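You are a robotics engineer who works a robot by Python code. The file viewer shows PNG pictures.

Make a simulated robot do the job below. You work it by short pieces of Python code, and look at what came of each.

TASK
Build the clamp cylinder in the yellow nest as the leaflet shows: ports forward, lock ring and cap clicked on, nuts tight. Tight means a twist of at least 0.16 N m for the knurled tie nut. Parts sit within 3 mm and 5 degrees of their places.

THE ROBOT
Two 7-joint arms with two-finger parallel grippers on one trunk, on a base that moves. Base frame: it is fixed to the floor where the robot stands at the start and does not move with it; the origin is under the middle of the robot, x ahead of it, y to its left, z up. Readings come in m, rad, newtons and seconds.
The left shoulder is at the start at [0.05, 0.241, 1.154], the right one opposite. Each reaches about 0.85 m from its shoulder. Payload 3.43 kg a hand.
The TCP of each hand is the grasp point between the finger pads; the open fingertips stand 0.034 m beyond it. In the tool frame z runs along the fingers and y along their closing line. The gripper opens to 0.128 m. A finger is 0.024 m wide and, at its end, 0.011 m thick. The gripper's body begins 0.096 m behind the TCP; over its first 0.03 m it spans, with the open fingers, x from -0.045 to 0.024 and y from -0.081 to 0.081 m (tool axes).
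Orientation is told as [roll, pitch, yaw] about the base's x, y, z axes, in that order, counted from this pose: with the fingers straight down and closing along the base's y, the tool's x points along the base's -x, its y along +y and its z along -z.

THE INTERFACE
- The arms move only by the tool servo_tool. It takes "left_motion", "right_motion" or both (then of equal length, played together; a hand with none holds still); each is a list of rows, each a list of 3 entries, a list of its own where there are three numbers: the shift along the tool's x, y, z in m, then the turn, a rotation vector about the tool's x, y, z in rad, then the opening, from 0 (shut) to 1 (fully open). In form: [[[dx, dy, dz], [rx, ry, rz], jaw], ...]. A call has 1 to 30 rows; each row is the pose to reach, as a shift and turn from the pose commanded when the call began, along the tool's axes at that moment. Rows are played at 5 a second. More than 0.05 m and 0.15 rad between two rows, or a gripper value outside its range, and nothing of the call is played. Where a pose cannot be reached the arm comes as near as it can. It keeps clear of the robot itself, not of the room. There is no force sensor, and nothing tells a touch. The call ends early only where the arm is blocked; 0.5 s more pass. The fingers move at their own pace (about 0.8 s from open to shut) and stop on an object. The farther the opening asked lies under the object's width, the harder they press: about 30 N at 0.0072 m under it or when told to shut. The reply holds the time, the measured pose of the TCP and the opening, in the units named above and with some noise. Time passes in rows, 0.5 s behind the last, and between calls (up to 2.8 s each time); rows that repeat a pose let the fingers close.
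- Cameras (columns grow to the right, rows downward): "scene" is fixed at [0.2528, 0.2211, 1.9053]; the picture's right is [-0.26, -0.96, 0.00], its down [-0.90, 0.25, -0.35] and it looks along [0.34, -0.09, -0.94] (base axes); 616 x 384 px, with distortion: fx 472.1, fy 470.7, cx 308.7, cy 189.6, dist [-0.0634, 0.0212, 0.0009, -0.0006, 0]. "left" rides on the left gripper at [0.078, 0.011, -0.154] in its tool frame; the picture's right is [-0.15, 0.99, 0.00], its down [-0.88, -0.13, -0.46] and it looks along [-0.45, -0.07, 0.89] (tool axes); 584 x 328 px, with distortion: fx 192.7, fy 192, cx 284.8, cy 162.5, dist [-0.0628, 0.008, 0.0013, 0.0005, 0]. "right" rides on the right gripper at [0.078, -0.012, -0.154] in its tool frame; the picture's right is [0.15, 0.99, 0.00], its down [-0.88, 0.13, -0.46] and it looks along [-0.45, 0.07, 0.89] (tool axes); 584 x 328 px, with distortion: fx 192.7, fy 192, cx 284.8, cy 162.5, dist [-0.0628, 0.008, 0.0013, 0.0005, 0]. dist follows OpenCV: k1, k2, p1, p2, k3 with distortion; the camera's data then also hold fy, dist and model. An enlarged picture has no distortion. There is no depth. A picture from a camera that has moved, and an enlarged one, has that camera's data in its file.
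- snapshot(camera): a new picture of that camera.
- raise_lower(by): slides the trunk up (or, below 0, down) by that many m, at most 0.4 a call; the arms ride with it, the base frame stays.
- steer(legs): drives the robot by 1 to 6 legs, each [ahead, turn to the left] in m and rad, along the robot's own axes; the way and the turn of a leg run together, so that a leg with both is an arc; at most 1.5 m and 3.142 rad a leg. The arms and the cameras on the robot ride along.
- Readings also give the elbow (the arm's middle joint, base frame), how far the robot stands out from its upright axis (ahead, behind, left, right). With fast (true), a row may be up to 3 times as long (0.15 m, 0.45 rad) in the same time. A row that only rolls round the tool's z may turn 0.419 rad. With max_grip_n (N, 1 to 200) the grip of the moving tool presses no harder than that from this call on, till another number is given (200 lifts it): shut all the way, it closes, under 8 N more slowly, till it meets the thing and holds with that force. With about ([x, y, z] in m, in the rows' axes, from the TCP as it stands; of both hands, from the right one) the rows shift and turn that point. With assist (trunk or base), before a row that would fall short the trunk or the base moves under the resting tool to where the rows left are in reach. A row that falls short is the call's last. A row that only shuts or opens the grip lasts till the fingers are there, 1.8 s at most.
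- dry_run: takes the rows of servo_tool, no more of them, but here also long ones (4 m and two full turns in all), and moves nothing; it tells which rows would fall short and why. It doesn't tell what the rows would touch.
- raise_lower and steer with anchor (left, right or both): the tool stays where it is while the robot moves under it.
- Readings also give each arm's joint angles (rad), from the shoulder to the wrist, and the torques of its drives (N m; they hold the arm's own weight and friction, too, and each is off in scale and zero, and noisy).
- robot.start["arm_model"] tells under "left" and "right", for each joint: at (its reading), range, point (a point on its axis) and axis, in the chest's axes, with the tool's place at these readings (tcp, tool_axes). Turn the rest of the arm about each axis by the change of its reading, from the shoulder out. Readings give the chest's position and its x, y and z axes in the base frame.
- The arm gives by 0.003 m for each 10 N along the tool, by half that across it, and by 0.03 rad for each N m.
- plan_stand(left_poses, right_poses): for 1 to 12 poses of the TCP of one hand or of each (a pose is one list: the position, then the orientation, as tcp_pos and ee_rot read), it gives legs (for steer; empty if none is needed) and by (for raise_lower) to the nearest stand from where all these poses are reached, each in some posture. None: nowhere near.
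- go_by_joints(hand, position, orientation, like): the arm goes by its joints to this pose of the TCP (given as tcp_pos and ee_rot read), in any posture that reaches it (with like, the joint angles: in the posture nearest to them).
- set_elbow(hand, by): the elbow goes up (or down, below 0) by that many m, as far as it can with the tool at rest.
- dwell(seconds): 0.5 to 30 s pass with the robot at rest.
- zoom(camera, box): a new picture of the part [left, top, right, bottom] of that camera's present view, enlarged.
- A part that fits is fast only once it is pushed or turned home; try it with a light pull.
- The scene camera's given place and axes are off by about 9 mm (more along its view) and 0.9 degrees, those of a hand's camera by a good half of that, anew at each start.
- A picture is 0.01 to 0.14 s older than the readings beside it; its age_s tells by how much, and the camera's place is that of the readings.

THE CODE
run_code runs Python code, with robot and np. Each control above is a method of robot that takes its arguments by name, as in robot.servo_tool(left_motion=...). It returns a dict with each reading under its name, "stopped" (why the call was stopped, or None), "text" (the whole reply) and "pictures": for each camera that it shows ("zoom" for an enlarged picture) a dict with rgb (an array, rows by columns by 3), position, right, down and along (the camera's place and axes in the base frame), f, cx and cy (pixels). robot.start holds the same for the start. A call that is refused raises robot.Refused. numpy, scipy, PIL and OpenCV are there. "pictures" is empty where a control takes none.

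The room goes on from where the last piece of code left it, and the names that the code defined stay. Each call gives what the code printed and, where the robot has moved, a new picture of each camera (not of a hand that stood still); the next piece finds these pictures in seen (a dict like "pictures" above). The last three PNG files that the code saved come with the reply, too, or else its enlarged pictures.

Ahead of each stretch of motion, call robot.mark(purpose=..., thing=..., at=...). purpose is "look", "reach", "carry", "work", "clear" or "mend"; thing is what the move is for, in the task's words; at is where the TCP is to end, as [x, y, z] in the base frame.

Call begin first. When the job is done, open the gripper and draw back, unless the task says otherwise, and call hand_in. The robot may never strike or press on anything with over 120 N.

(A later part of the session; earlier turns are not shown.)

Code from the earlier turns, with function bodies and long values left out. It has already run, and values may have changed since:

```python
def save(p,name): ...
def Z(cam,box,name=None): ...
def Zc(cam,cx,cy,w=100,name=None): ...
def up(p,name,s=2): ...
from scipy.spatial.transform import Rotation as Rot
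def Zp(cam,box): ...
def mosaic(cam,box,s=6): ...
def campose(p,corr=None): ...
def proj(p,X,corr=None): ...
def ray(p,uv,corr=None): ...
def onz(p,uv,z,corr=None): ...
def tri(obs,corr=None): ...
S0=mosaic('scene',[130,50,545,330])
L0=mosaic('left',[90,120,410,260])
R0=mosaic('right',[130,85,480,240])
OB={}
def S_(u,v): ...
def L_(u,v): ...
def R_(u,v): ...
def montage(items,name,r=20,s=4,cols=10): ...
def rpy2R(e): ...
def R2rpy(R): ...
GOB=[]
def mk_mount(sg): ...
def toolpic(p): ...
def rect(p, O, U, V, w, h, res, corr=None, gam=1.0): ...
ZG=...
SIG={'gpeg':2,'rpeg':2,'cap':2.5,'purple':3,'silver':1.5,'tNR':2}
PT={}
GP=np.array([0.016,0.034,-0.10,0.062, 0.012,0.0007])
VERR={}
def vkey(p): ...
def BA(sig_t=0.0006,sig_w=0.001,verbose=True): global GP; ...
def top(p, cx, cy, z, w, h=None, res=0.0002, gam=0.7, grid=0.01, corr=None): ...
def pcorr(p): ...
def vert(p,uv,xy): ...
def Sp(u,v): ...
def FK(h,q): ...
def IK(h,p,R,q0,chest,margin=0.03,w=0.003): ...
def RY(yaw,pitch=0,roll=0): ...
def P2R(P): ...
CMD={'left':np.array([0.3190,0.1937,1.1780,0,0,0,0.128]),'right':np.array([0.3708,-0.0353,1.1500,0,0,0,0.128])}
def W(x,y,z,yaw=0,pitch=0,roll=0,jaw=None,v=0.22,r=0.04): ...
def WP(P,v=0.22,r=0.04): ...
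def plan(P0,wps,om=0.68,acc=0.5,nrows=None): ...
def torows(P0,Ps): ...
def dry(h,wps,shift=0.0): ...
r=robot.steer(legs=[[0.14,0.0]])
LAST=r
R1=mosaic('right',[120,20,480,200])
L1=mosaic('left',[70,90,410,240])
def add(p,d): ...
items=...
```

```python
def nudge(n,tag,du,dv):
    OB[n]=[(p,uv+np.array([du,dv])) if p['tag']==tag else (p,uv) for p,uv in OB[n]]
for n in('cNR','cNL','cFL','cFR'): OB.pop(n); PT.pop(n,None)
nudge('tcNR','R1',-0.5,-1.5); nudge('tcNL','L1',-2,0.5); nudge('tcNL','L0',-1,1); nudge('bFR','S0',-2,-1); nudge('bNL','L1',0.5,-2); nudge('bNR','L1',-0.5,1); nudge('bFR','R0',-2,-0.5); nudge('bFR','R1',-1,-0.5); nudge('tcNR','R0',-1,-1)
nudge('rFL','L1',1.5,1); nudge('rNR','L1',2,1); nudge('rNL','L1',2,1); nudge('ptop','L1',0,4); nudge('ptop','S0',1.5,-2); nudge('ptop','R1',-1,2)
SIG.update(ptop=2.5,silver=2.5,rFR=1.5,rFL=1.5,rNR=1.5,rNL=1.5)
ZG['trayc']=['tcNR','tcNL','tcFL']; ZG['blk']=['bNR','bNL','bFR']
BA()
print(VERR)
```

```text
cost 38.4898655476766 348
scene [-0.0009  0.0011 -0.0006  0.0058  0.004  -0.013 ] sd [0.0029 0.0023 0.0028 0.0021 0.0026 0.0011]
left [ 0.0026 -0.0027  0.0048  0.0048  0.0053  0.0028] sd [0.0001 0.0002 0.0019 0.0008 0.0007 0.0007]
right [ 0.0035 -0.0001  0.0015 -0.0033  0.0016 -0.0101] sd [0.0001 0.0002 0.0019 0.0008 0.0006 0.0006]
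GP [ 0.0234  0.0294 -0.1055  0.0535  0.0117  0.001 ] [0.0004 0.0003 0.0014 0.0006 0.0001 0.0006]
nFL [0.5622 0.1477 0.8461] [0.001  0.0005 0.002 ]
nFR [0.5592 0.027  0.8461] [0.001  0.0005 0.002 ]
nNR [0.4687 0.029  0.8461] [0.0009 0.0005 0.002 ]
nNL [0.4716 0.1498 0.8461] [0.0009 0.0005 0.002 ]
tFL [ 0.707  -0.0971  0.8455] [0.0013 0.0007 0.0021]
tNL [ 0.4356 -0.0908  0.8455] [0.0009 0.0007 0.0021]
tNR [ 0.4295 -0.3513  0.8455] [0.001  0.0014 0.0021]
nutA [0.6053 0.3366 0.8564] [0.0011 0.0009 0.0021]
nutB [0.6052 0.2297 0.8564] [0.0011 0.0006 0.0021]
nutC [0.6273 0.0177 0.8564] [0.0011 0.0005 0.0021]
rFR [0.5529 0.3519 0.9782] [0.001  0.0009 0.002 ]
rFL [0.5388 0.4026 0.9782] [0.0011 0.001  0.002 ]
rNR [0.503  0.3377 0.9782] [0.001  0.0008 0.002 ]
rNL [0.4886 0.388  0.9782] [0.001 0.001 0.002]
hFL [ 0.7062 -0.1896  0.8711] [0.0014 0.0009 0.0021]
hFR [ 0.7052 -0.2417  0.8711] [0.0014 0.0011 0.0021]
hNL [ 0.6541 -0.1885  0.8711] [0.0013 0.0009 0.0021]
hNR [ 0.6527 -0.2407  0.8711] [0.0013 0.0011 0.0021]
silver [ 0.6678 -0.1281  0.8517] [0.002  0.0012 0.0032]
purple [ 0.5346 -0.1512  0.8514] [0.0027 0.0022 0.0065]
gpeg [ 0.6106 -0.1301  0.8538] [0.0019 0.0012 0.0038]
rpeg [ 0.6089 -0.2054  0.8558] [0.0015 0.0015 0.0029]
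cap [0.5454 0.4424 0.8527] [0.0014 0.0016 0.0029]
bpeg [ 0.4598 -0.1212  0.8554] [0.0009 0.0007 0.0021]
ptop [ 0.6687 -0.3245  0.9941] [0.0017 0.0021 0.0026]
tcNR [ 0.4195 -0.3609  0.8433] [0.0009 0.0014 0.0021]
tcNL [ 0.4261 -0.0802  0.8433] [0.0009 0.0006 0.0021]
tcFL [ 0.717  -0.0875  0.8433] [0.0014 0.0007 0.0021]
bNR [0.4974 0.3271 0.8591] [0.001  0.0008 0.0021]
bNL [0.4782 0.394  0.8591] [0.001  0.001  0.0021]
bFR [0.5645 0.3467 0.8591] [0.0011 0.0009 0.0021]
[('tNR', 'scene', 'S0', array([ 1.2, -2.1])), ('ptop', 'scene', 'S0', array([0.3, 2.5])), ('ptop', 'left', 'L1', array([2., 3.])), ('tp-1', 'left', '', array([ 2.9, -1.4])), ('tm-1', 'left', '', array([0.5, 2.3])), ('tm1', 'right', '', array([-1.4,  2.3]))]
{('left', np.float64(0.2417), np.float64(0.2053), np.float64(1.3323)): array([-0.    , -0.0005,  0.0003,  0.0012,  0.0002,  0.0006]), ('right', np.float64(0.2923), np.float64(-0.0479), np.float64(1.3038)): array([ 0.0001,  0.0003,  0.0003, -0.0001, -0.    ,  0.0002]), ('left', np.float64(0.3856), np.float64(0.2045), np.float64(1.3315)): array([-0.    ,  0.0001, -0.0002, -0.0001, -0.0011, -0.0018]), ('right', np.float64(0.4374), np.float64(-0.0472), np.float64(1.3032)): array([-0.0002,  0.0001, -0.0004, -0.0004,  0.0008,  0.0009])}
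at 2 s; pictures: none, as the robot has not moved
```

```python
CMD['left'][:3]=[0.4627,0.1935,1.1780]; CMD['right'][:3]=[0.5148,-0.0352,1.1500]
LOG=[]
def go(left=None,right=None,hold=0,om=0.68,acc=0.5,**kw):
    global LAST
    wp={h:w for h,w in(('left',left),('right',right)) if w is not None}
    Ps={h:(w if isinstance(w,np.ndarray) else plan(CMD[h],w,om=om,acc=acc)) for h,w in wp.items()}
    n=max(len(p) for p in Ps.values())+hold
    Ps={h:np.vstack([p]+[p[-1:]]*(n-len(p))) for h,p in Ps.items()}
    i=0
    while i<n:
        m=min(30,n-i) if n-i<=30 else min(30,(n-i+1)//2)
        args={h+'_motion':torows(CMD[h],p[i:i+m]) for h,p in Ps.items()}
        r=robot.servo_tool(**args,**kw); LAST=r
        for h,p in Ps.items(): CMD[h]=p[i+m-1].copy()
        i+=m
        LOG.append(({h:CMD[h].copy() for h in CMD},{k_:v for k_,v in r.items() if k_ not in('pictures','text')}))
        if r['stopped']: print('STOPPED',r['stopped']); print(r['text']); return r
    for h in Ps: rep(h,r,n)
    return r
def rep(h,r=None,n=0):
    r=r or LAST
    e=np.array(r[h+'_tcp_pos'])-CMD[h][:3]; a=Rot.from_matrix(rpy2R(r[h+'_ee_rot'])@P2R(CMD[h]).T).as_rotvec()
    print('t=%.1f rows=%d'%(r['t'],n),h,'cmd',CMD[h][:3],np.round(np.degrees(CMD[h][3:6]),1),'err mm',np.round(e*1e3,1),'mrad',np.round(a*1e3),'open',r[h+'_opening'],'\n   q',r[h+'_joint angles'],'tau',r[h+'_joint torques'],'chest',r['chest position'])
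    extra=[l for l in r['text'].split('\n') if l.split(':')[0] not in r and not l.startswith('at ')]
    if extra: print(extra)
robot.mark(purpose='reach',thing='cylinder base with tie rods',at=[0.521,0.370,0.886])
r=go(left=[W(0.521,0.370,1.06,16,jaw=0.095,r=0.06),W(0.521,0.370,0.95,16,jaw=0.09)],right=[W(0.6106,-0.130,1.03,0,jaw=0.07,r=0.06),W(0.6106,-0.130,0.95,0,jaw=0.062)])
print(r['text'])
```

```text
t=4.0 rows=10 left cmd [0.521 0.37  0.95 ] [16.  0.  0.] err mm [ 0.5  0.3 -0.5] mrad [1. 3. 1.] open 0.0901 
   q [1.819, 1.368, -1.737, 2.046, -1.492, 1.618, -2.187] tau [7.81, -2.66, 6.57, -1.01, 0.0, -0.01, -0.06] chest [0.1437, 0.0006, 1.1532]
t=4.0 rows=10 right cmd [ 0.6106 -0.13    0.95  ] [0. 0. 0.] err mm [ 0.6 -1.8  0.1] mrad [-3. -2.  2.] open 0.0625 
   q [1.723, 0.572, -1.665, 1.703, -1.45, 1.543, -2.019] tau [15.75, -0.01, 6.18, -0.88, 0.16, 0.11, -0.09] chest [0.1437, 0.0006, 1.1532]
t: 4.0
left_tcp_pos: [0.5215, 0.3703, 0.9495]
left_ee_rot: [0.002, 0.003, 0.28]
left_opening: 0.0901
left_joint angles: [1.819, 1.368, -1.737, 2.046, -1.492, 1.618, -2.187]
left_joint torques: [7.81, -2.66, 6.57, -1.01, 0.0, -0.01, -0.06]
left_elbow: [0.2732, 0.539, 1.1729]
right_tcp_pos: [0.6112, -0.1318, 0.9501]
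right_ee_rot: [-0.003, -0.002, 0.002]
right_opening: 0.0625
right_joint angles: [1.723, 0.572, -1.665, 1.703, -1.45, 1.543, -2.019]
right_joint torques: [15.75, -0.01, 6.18, -0.88, 0.16, 0.11, -0.09]
right_elbow: [0.461, -0.3911, 1.1922]
left joints allow a turn about the tool's z of: [0.698, -5.061]
right joints allow a turn about the tool's z of: [5.061, -0.873]
trunk travel left (down, up): [-0.325, 0.076]
robot x, y, heading: [0.1439, 0.0005, -0.002]
stands out: [0.512, 0.28, 0.604, 0.454]
chest position: [0.1437, 0.0006, 1.1532]
chest axes: [[1.0, 0.0, 0.0], [0.0, 1.0, 0.0], [0.0, 0.0, 1.0]]
at 4 s; pictures: scene, right, left
```

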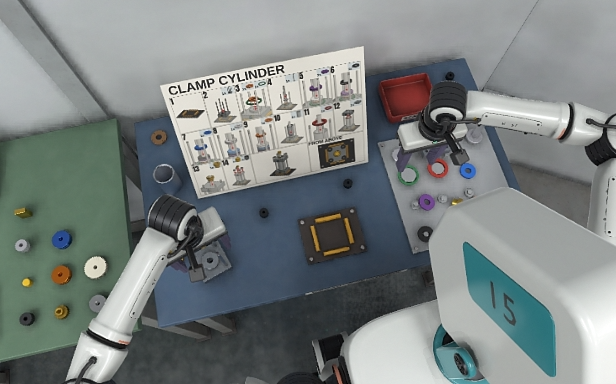

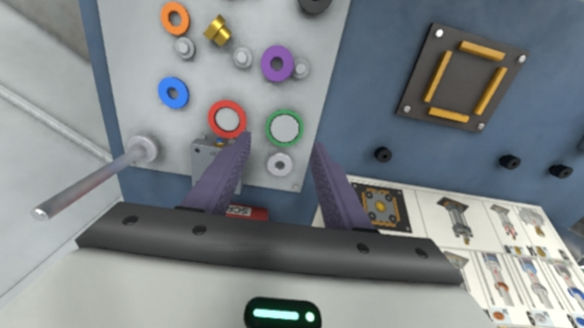

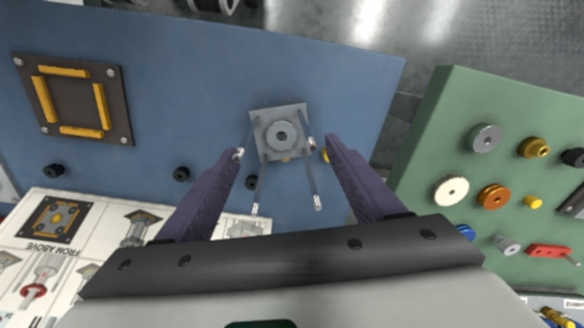

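```python
L2=mosaic('left',[0,45,370,230]); L2['tag']='L2'
R2=mosaic('right',[20,0,584,230]); R2['tag']='R2'
save(L2,'a.png'); save(R2,'b.png'); print(L2['rgb'].shape,R2['rgb'].shape)
def predmont(p,names=None,name='c.png',r=16,s=4,cols=12):
    H,Wd=p['rgb'].shape[:2]; it=[]
    for n in names or PT:
        uv=proj(p,PT[n],pcorr(p))
        if 20<uv[0]<Wd-20 and 20<uv[1]<H-20 and p['rgb'][int(uv[1]),int(uv[0])].sum()>0: it.append((n,p,uv))
    return it
```

```text
(1294, 2496, 3) (1597, 3879, 3)
at 4 s; pictures: none, as the robot has not moved
```

View /workdir/runs/start0/a.png

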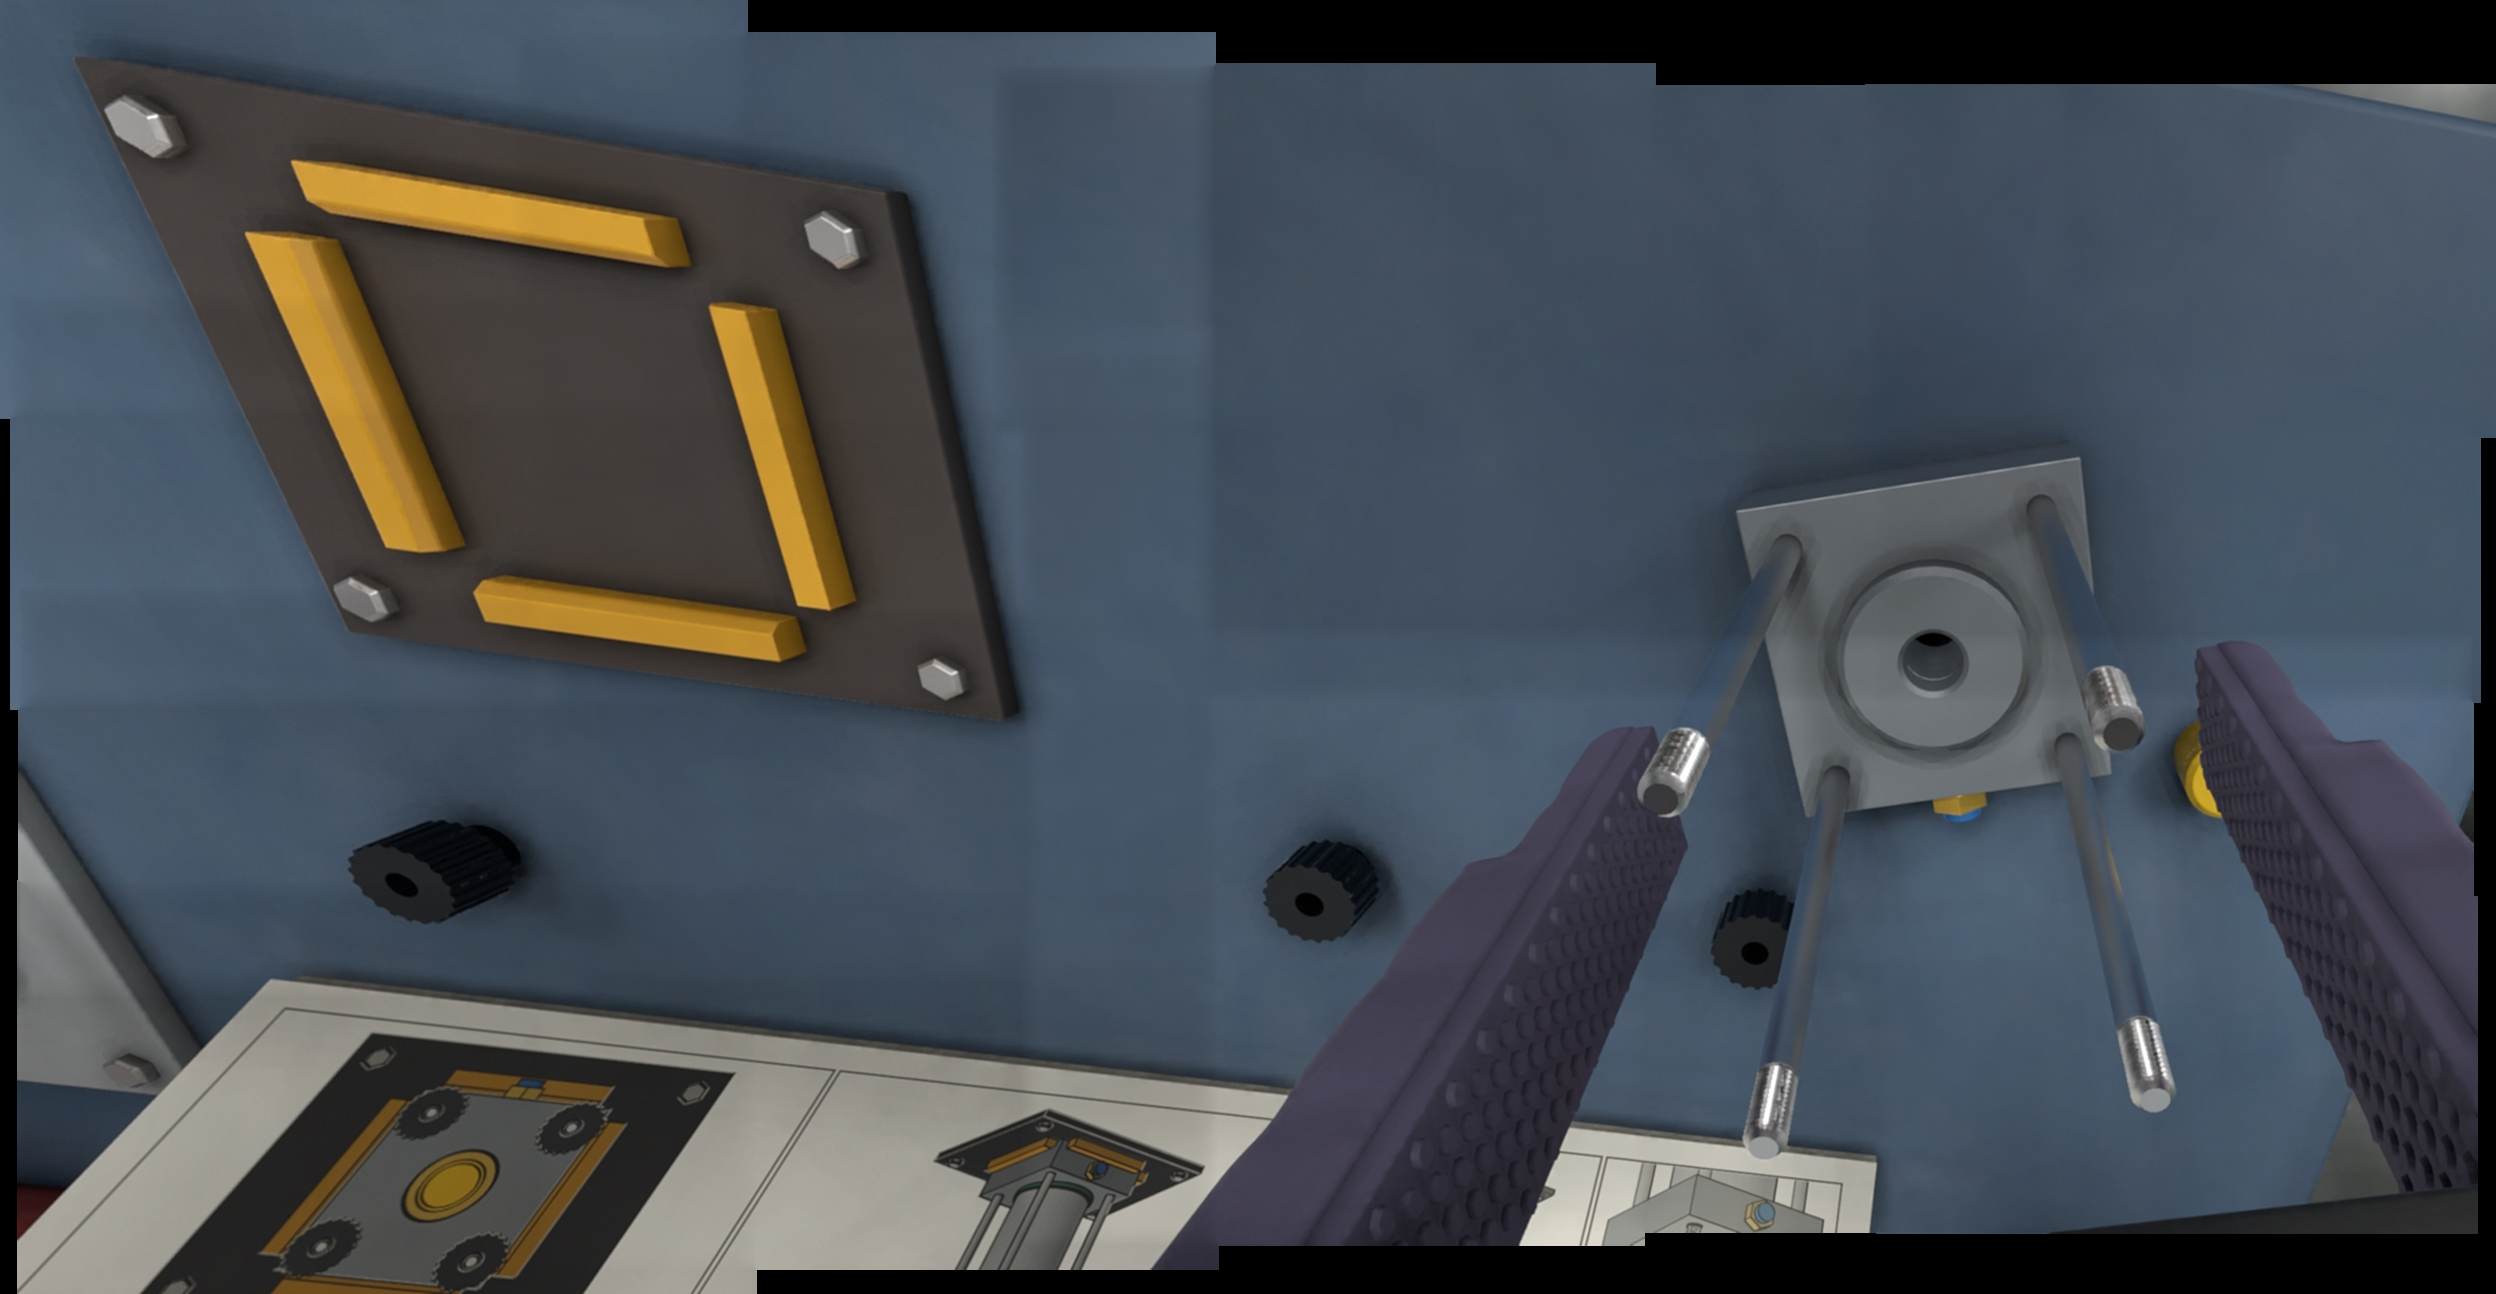

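View /workdir/runs/start0/b.png

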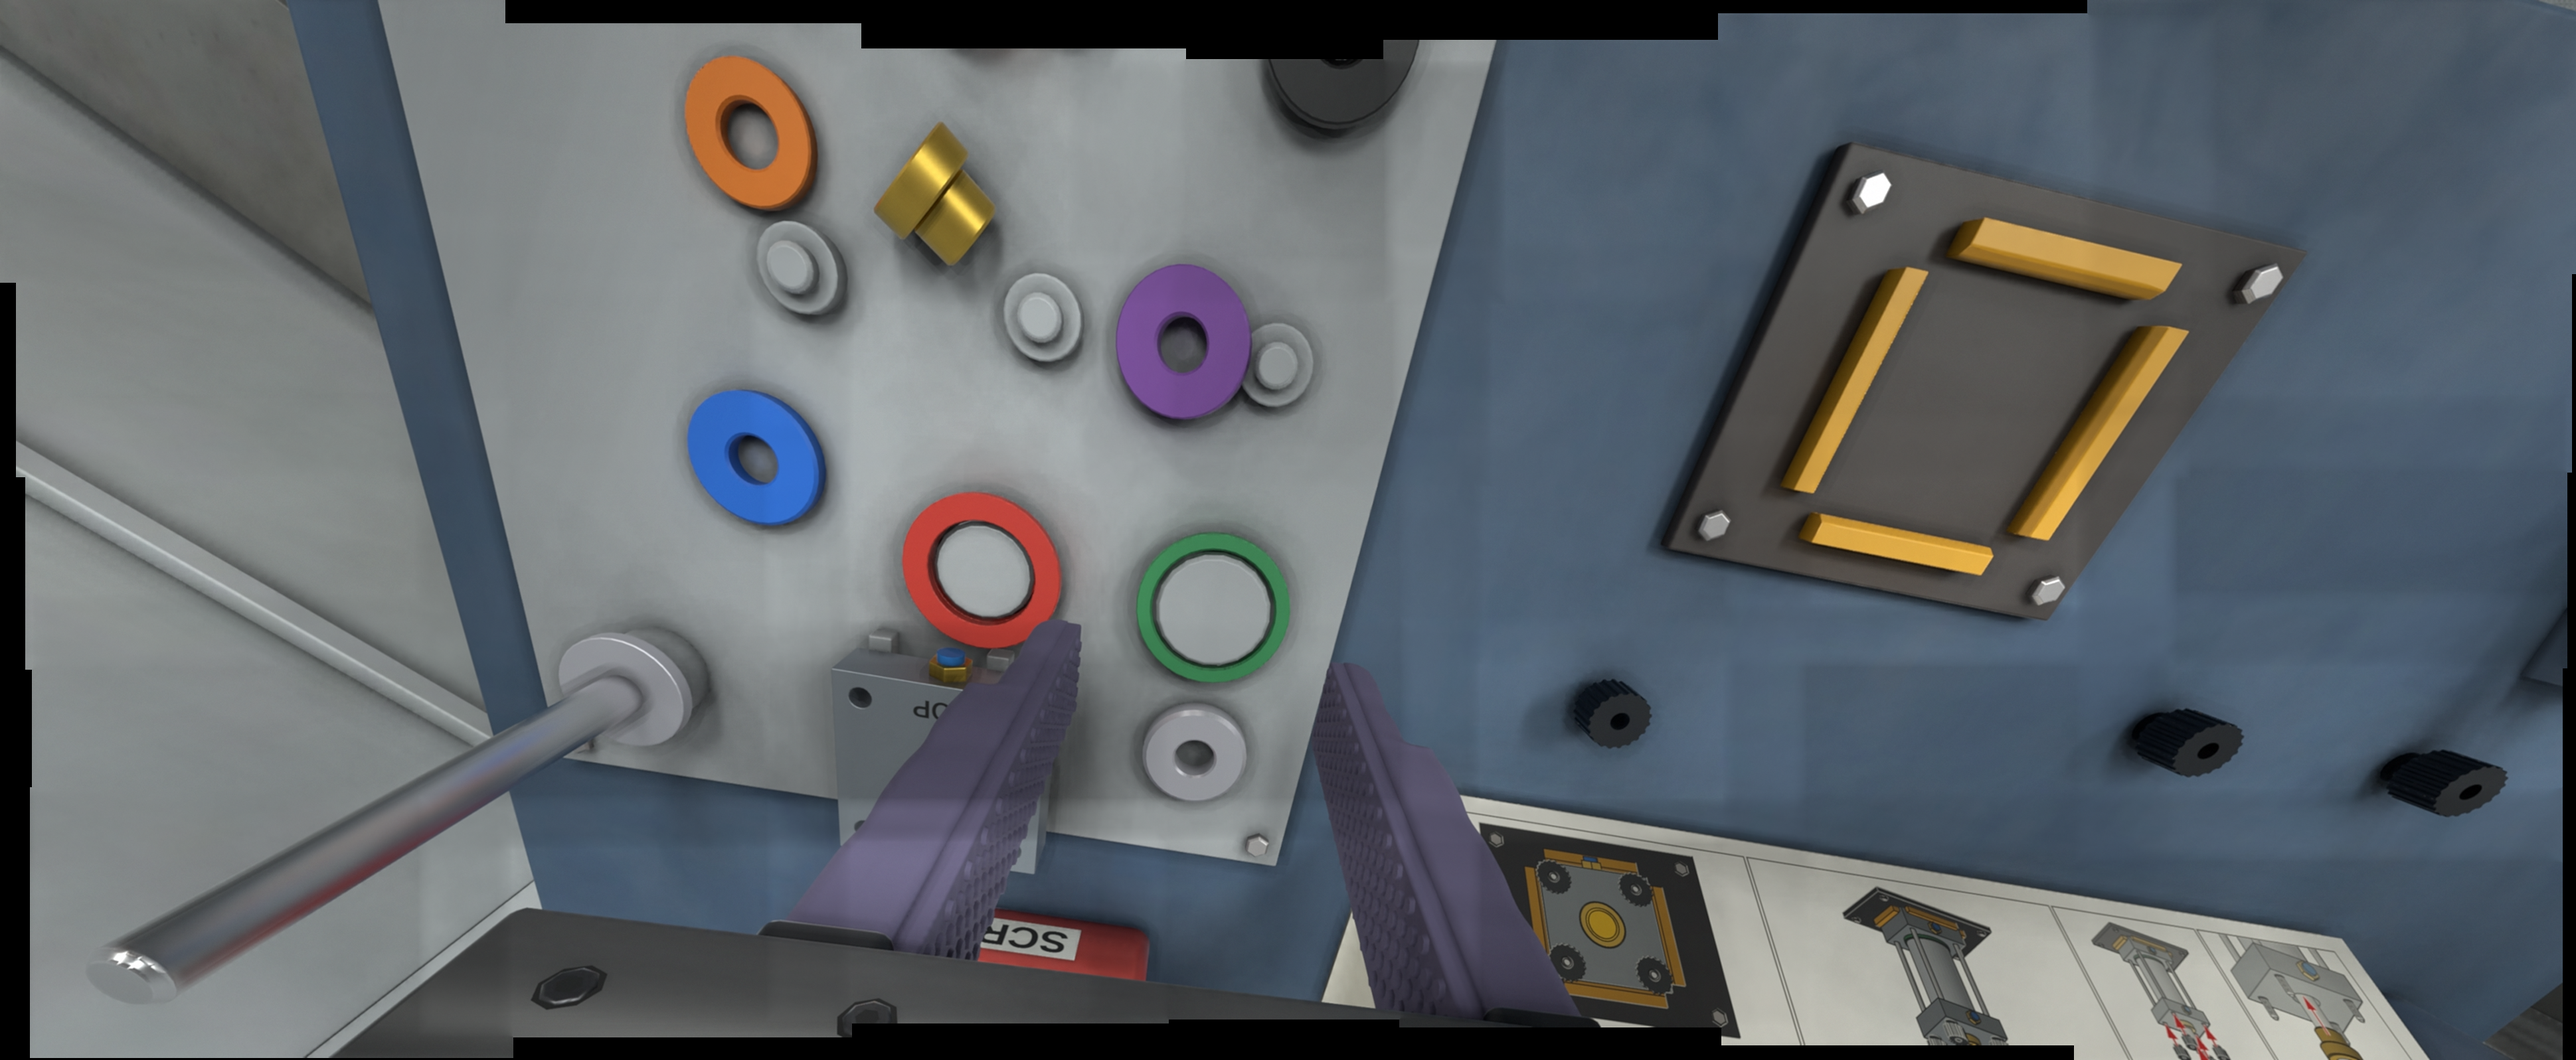

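```python
k2=3879/2576
add(L2,dict(nNR=(144,127),nNL=(834,240),nFR=(366,599),nFL=(943,679),tFL=(131,1070),nutC=(401,885),nutB=(1309,904),nutA=(1755,953),rNR=(1661,798),rNL=(2121,733),rFR=(1764,1147),rFL=(2154,1099),bNR=(1737,512),bNL=(2080,458),bFR=(1808,817)))
add(R2,{n:np.array(v)*k2 for n,v in dict(nNR=(1869,192),nNL=(2258,284),nFR=(1713,526),nFL=(2048,591),tFL=(1257,846),tcFL=(1276,866),nutC=(1620,721),nutB=(2208,751),nutA=(2470,792),hNR=(859,698),gpeg=(1213,611),rpeg=(984,571),ptop=(128,984)).items()})
it=[(n+' '+p['tag'],p,uv) for n in OB for p,uv in OB[n] if p['tag'] in('L2','R2')]
for p,op in((L2,0.0901),(R2,0.0625)):
    for n,sx in(('tp',1),('tm',-1)):
        for s in(-1,1): it.append((n+str(s)+p['tag'],p,proj(toolpic(p),np.array([sx*GP[4],s*(op/2+GP[5]),0.034]))))
for n,sx,s,p in[('tp',1,-1,L0),('tm',-1,-1,L0),('tp',1,1,L0),('tm',-1,1,L0)]:
    it.append((n+str(s)+p['tag'],p,proj(toolpic(p),np.array([sx*GP[4],s*(0.128/2+GP[5]),0.034]))))
montage(it,'c.png',r=32,s=2.5 if 0 else 3,cols=8)
```

```text
at 4 s; pictures: c.png
```

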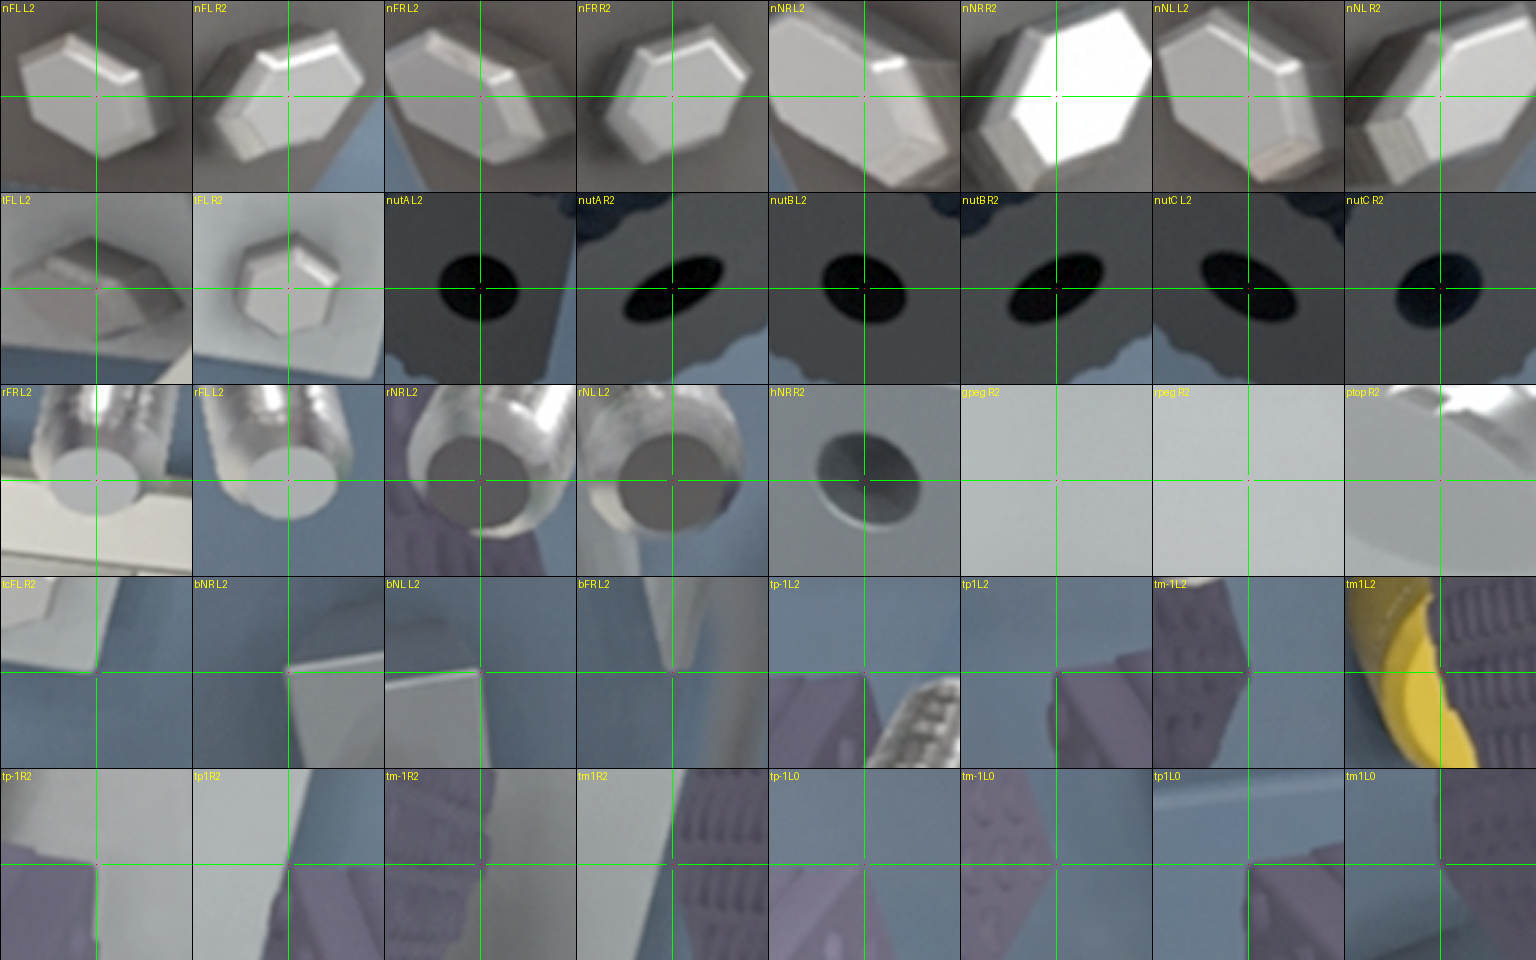

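```python
for p,op,n,s,d in[(L2,0.0901,'tp',-1,(0,1)),(L2,0.0901,'tp',1,(0,-0.5)),(L2,0.0901,'tm',-1,(0,0)),(R2,0.0625,'tp',-1,(0,0)),(R2,0.0625,'tp',1,(0.5,-0.5))]:
    GOB.append((p,n,s,proj(toolpic(p),np.array([(1 if n=='tp' else -1)*GP[4],s*(op/2+GP[5]),0.034]))+np.array(d),op))
for n,t,du,dv in[('nFR','L2',-1,0),('nNL','L2',1,0),('nFL','L2',0,0),('nutA','L2',-0.5,0),('nutA','R2',0.3,0.5),('nutB','L2',-0.2,0.3),('nutC','R2',-0.5,0.6),('rFR','L2',-0.3,0.3),('rFL','L2',1.5,0.8),('rNR','L2',-1,0.8),('rNL','L2',0,0.6),('hNR','R2',1.5,0.5),('bNR','L2',-0.5,-1),('bNL','L2',-0.3,-0.7),('bFR','L2',-1,0),('tcFL','R2',-0.5,0.3)]: nudge(n,t,du,dv)
SIG.update(nFL=1.5,nFR=1.5,nNL=1.5,nNR=1.5,tFL=1.5,nutA=0.7,nutB=0.7,nutC=0.7,rFR=1,rFL=1,rNR=1,rNL=1)
BA(sig_t=0.0007,sig_w=0.0012)
for v,e in VERR.items(): print(v[0],np.array(v[1:]),e*1e3)
```

```text
cost 55.491716236016075 426
scene [-0.0028  0.0015  0.0017  0.0057  0.0061 -0.0133] sd [0.0022 0.0019 0.0015 0.0017 0.002  0.0009]
left [ 0.0026 -0.0026  0.0046  0.005   0.005   0.0028] sd [0.0001 0.0002 0.0009 0.0007 0.0007 0.0006]
right [ 0.0035 -0.      0.0013 -0.003   0.0018 -0.0099] sd [0.0001 0.0002 0.0009 0.0007 0.0006 0.0006]
GP [ 0.0233  0.0294 -0.1056  0.0536  0.0117  0.0011] [0.0003 0.0002 0.0007 0.0003 0.0001 0.0003]
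nFL [0.5611 0.1477 0.8475] [0.0006 0.0004 0.0011]
nFR [0.5584 0.0272 0.8474] [0.0006 0.0004 0.0011]
nNR [0.4683 0.0292 0.8474] [0.0006 0.0004 0.0011]
nNL [0.471  0.1496 0.8474] [0.0006 0.0004 0.0011]
tFL [ 0.7054 -0.0964  0.8475] [0.0008 0.0005 0.0011]
tNL [ 0.4351 -0.0902  0.8475] [0.0006 0.0005 0.0011]
tNR [ 0.429  -0.3499  0.8475] [0.0007 0.0009 0.0011]
nutA [0.6039 0.3354 0.8588] [0.0007 0.0005 0.0011]
nutB [0.6038 0.229  0.8588] [0.0006 0.0004 0.0011]
nutC [0.6258 0.0179 0.8588] [0.0006 0.0004 0.0011]
rFR [0.5521 0.3513 0.9799] [0.0006 0.0005 0.001 ]
rFL [0.5377 0.4015 0.9799] [0.0006 0.0006 0.001 ]
rNR [0.5022 0.3368 0.9799] [0.0006 0.0005 0.001 ]
rNL [0.4877 0.3868 0.9799] [0.0006 0.0006 0.001 ]
hFL [ 0.7045 -0.1886  0.8733] [0.0009 0.0007 0.0013]
hFR [ 0.7036 -0.2405  0.8733] [0.001  0.0008 0.0013]
hNL [ 0.6526 -0.1875  0.8733] [0.0009 0.0007 0.0013]
hNR [ 0.6514 -0.2394  0.8733] [0.0008 0.0007 0.0013]
silver [ 0.6663 -0.1273  0.8539] [0.0017 0.0011 0.0027]
purple [ 0.5336 -0.1503  0.8536] [0.0026 0.0021 0.0063]
gpeg [ 0.6094 -0.1292  0.8561] [0.001  0.0006 0.0021]
rpeg [ 0.6073 -0.204   0.8585] [0.0009 0.0009 0.0019]
cap [0.5441 0.4407 0.8554] [0.0011 0.0013 0.0022]
bpeg [ 0.4592 -0.1206  0.8574] [0.0006 0.0006 0.0013]
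ptop [ 0.6658 -0.3203  0.9991] [0.0012 0.0015 0.0013]
tcNR [ 0.419  -0.3593  0.8456] [0.0006 0.0009 0.0012]
tcNL [ 0.4256 -0.0796  0.8456] [0.0006 0.0005 0.0012]
tcFL [ 0.7153 -0.0867  0.8457] [0.0009 0.0005 0.0012]
bNR [0.4965 0.3261 0.8616] [0.0006 0.0005 0.0011]
bNL [0.4772 0.3927 0.8615] [0.0006 0.0006 0.0011]
bFR [0.5634 0.3455 0.8616] [0.0007 0.0005 0.0011]
[('tNR', 'scene', 'S0', array([ 1. , -2.2])), ('ptop', 'scene', 'S0', array([-1.2,  2.9])), ('ptop', 'right', 'R1', array([-1.8,  2.1])), ('ptop', 'left', 'L1', array([-1.9,  5.9])), ('tp-1', 'left', '', array([ 3.1, -1.4])), ('tm-1', 'left', '', array([0.7, 2.3])), ('tm1', 'right', '', array([-1.6,  2.3]))]
left [0.2417 0.2053 1.3323] [-0.1533  0.0185  0.2576  1.2495 -0.0326  0.8497]
right [ 0.2923 -0.0479  1.3038] [ 0.3385  0.4925  0.0306 -0.2925  0.2373 -0.0377]
left [0.3856 0.2045 1.3315] [-0.1375 -0.1919 -0.3083 -0.4257 -1.5636 -2.3018]
right [ 0.4374 -0.0472  1.3032] [ 0.0415  0.1358 -0.8093 -0.0787  1.2361  0.7746]
left [0.4425 0.3589 1.1033] [-0.1463 -0.4189  0.2991  0.54   -0.5874 -0.8375]
right [ 0.5326 -0.143   1.1044] [-0.0414  0.0457  0.4756  0.3065  0.6273  2.0608]
at 4 s; pictures: none, as the robot has not moved
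```

```python
r=go(left=[W(0.5197,0.3690,0.92,16.25,jaw=0.085,v=0.12,r=0.01),W(0.5197,0.3690,0.8872,16.25,jaw=0.082,v=0.08)])
def grip(h,w,n=1,**kw):
    P=CMD[h].copy(); P[6]=w
    return go(**{h:np.array([P]*n)},**kw)
r=grip('left',0.058)
```

```text
t=5.9 rows=5 left cmd [0.5197 0.369  0.8872] [16.2  0.   0. ] err mm [-0.9 -0.9 -0.4] mrad [1. 4. 4.] open 0.0822 
   q [1.721, 1.367, -1.847, 2.053, -1.602, 1.445, -2.168] tau [8.41, -2.43, 7.04, -0.75, 0.12, 0.14, -0.03] chest [0.1433, -0.0001, 1.1553]
t=6.5 rows=1 left cmd [0.5197 0.369  0.8872] [16.2  0.   0. ] err mm [-0.7 -0.8 -0.1] mrad [ 0.  3. -4.] open 0.0698 
   q [1.721, 1.367, -1.845, 2.053, -1.602, 1.447, -2.178] tau [7.32, -2.72, 6.19, -0.84, 0.2, 0.21, -0.01] chest [0.1433, -0.0001, 1.1553]
at 7 s; pictures: scene, left
```

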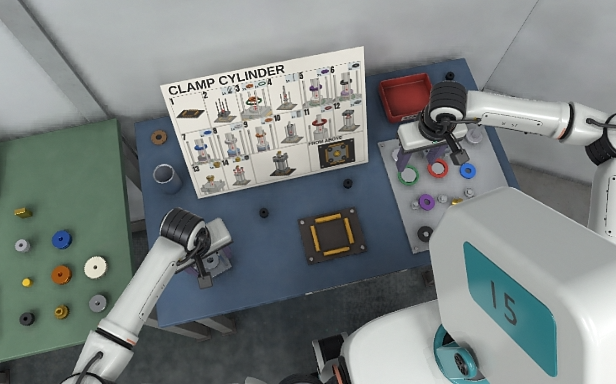

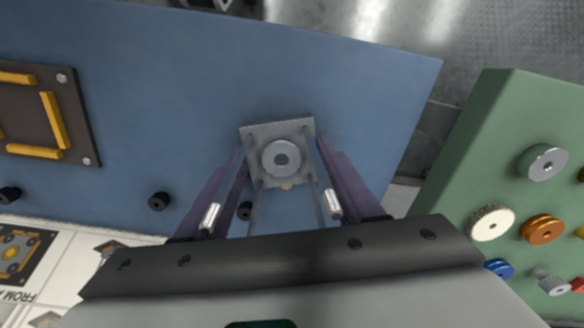

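```python
L3=mosaic('left',[190,105,360,235]); L3['tag']='L3'
robot.mark(purpose='carry',thing='cylinder base into the yellow nest',at=[0.5147,0.0884,0.891])
wp=[W(0.5197,0.3690,0.925,16.25,v=0.12,r=0.02),W(0.5147,0.0884,0.925,178.72,r=0.02),W(0.5147,0.0884,0.908,178.72,v=0.08)]
print(robot.dry_run(left_motion=torows(CMD['left'],plan(CMD['left'],wp,om=0.72)))['text'],len(plan(CMD['left'],wp,om=0.72)))
save(L3,'a.png')
```

```text
every row is in reach 23
at 7 s; pictures: scene, a.png
```

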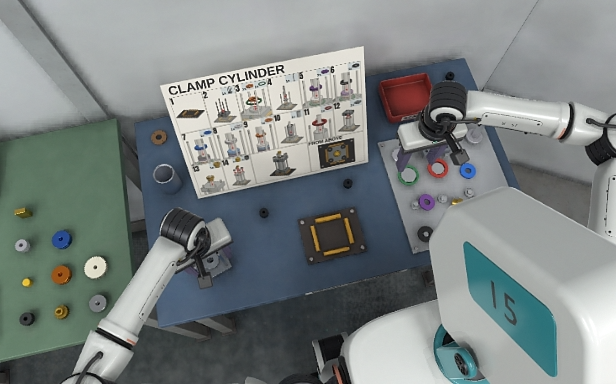

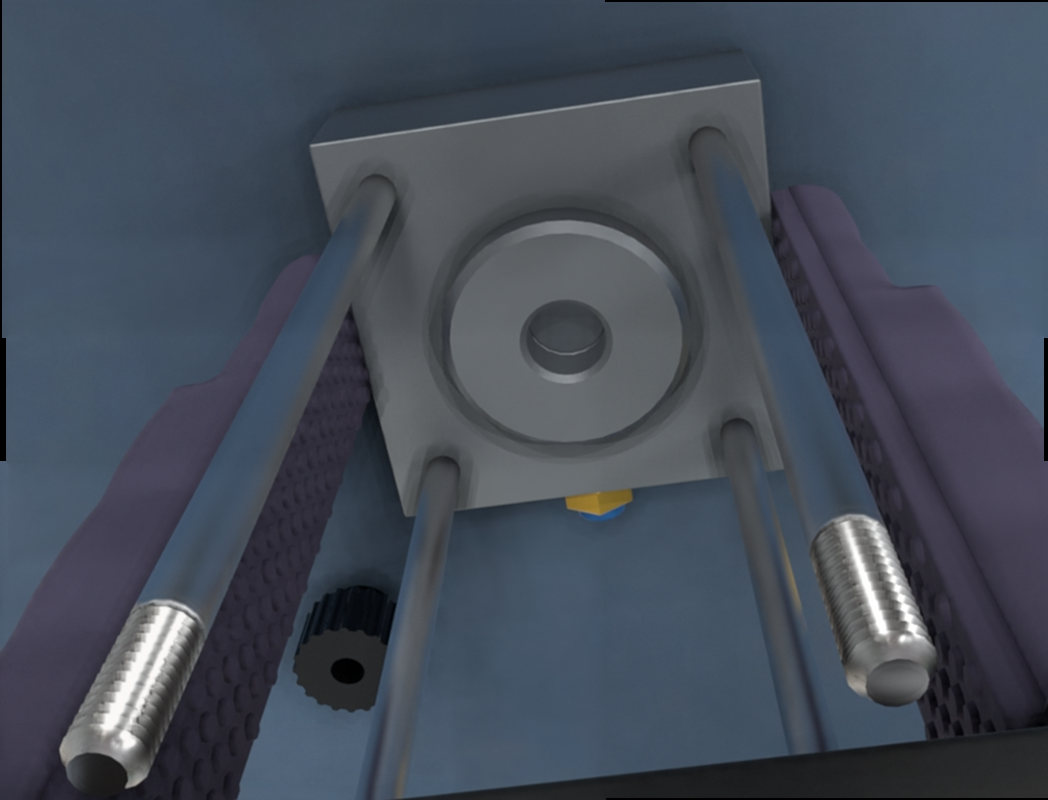

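```python
r=go(left=wp,om=0.72)
```

```text
t=11.6 rows=23 left cmd [0.5147 0.0884 0.908 ] [178.7   0.    0. ] err mm [-0.5 -1.2  0.1] mrad [-6. -2.  3.] open 0.0698 
   q [1.772, 0.527, -1.817, 2.032, -1.478, 1.36, 1.452] tau [13.26, -1.58, 7.49, -1.72, -0.06, 0.07, -0.02] chest [0.1443, 0.0002, 1.1535]
at 12 s; pictures: scene, left
```

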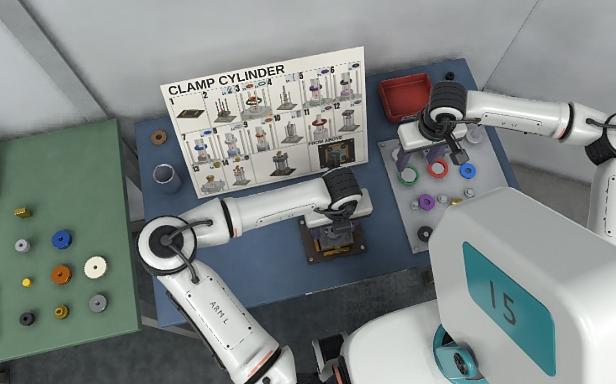

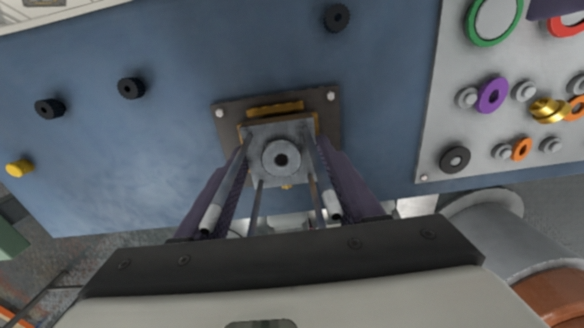

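```python
L4=mosaic('left',[20,0,480,235]); L4['tag']='L4'
R3=mosaic('right',[375,0,560,175]); R3['tag']='R3'
save(L4,'b.png'); save(R3,'c.png'); print(L4['rgb'].shape,R3['rgb'].shape)
it=predmont(L4,['nFL','nFR','nutA','nutB','nutC','tNL','tcNL','bpeg','cap'])+predmont(R3,['nFL','nFR','nNL','nNR','nutC','nutB'])
montage(it,'a.png',r=32,s=3,cols=8)
print([(n,np.round(uv,1)) for n,p,uv in it])
```

```text
(1626, 3153, 3) (1220, 1356, 3)
[('nFL', array([1448.,  820.])), ('nFR', array([2121.4,  716.1])), ('nutA', array([252.2, 772.1])), ('nutB', array([851.5, 656.1])), ('nutC', array([2180.8,  210.6])), ('tNL', array([2702.8, 1215.6])), ('tcNL', array([2639.9, 1254.7])), ('bpeg', array([2919. , 1114.3])), ('nFL', array([718.4, 889.4])), ('nFR', array([215.8, 790.3])), ('nNL', array([1037.7,  428.8])), ('nNR', array([452.1, 289.8])), ('nutC', array([  75.4, 1084.6])), ('nutB', array([ 961. , 1130.6]))]
at 12 s; pictures: c.png, a.png
```

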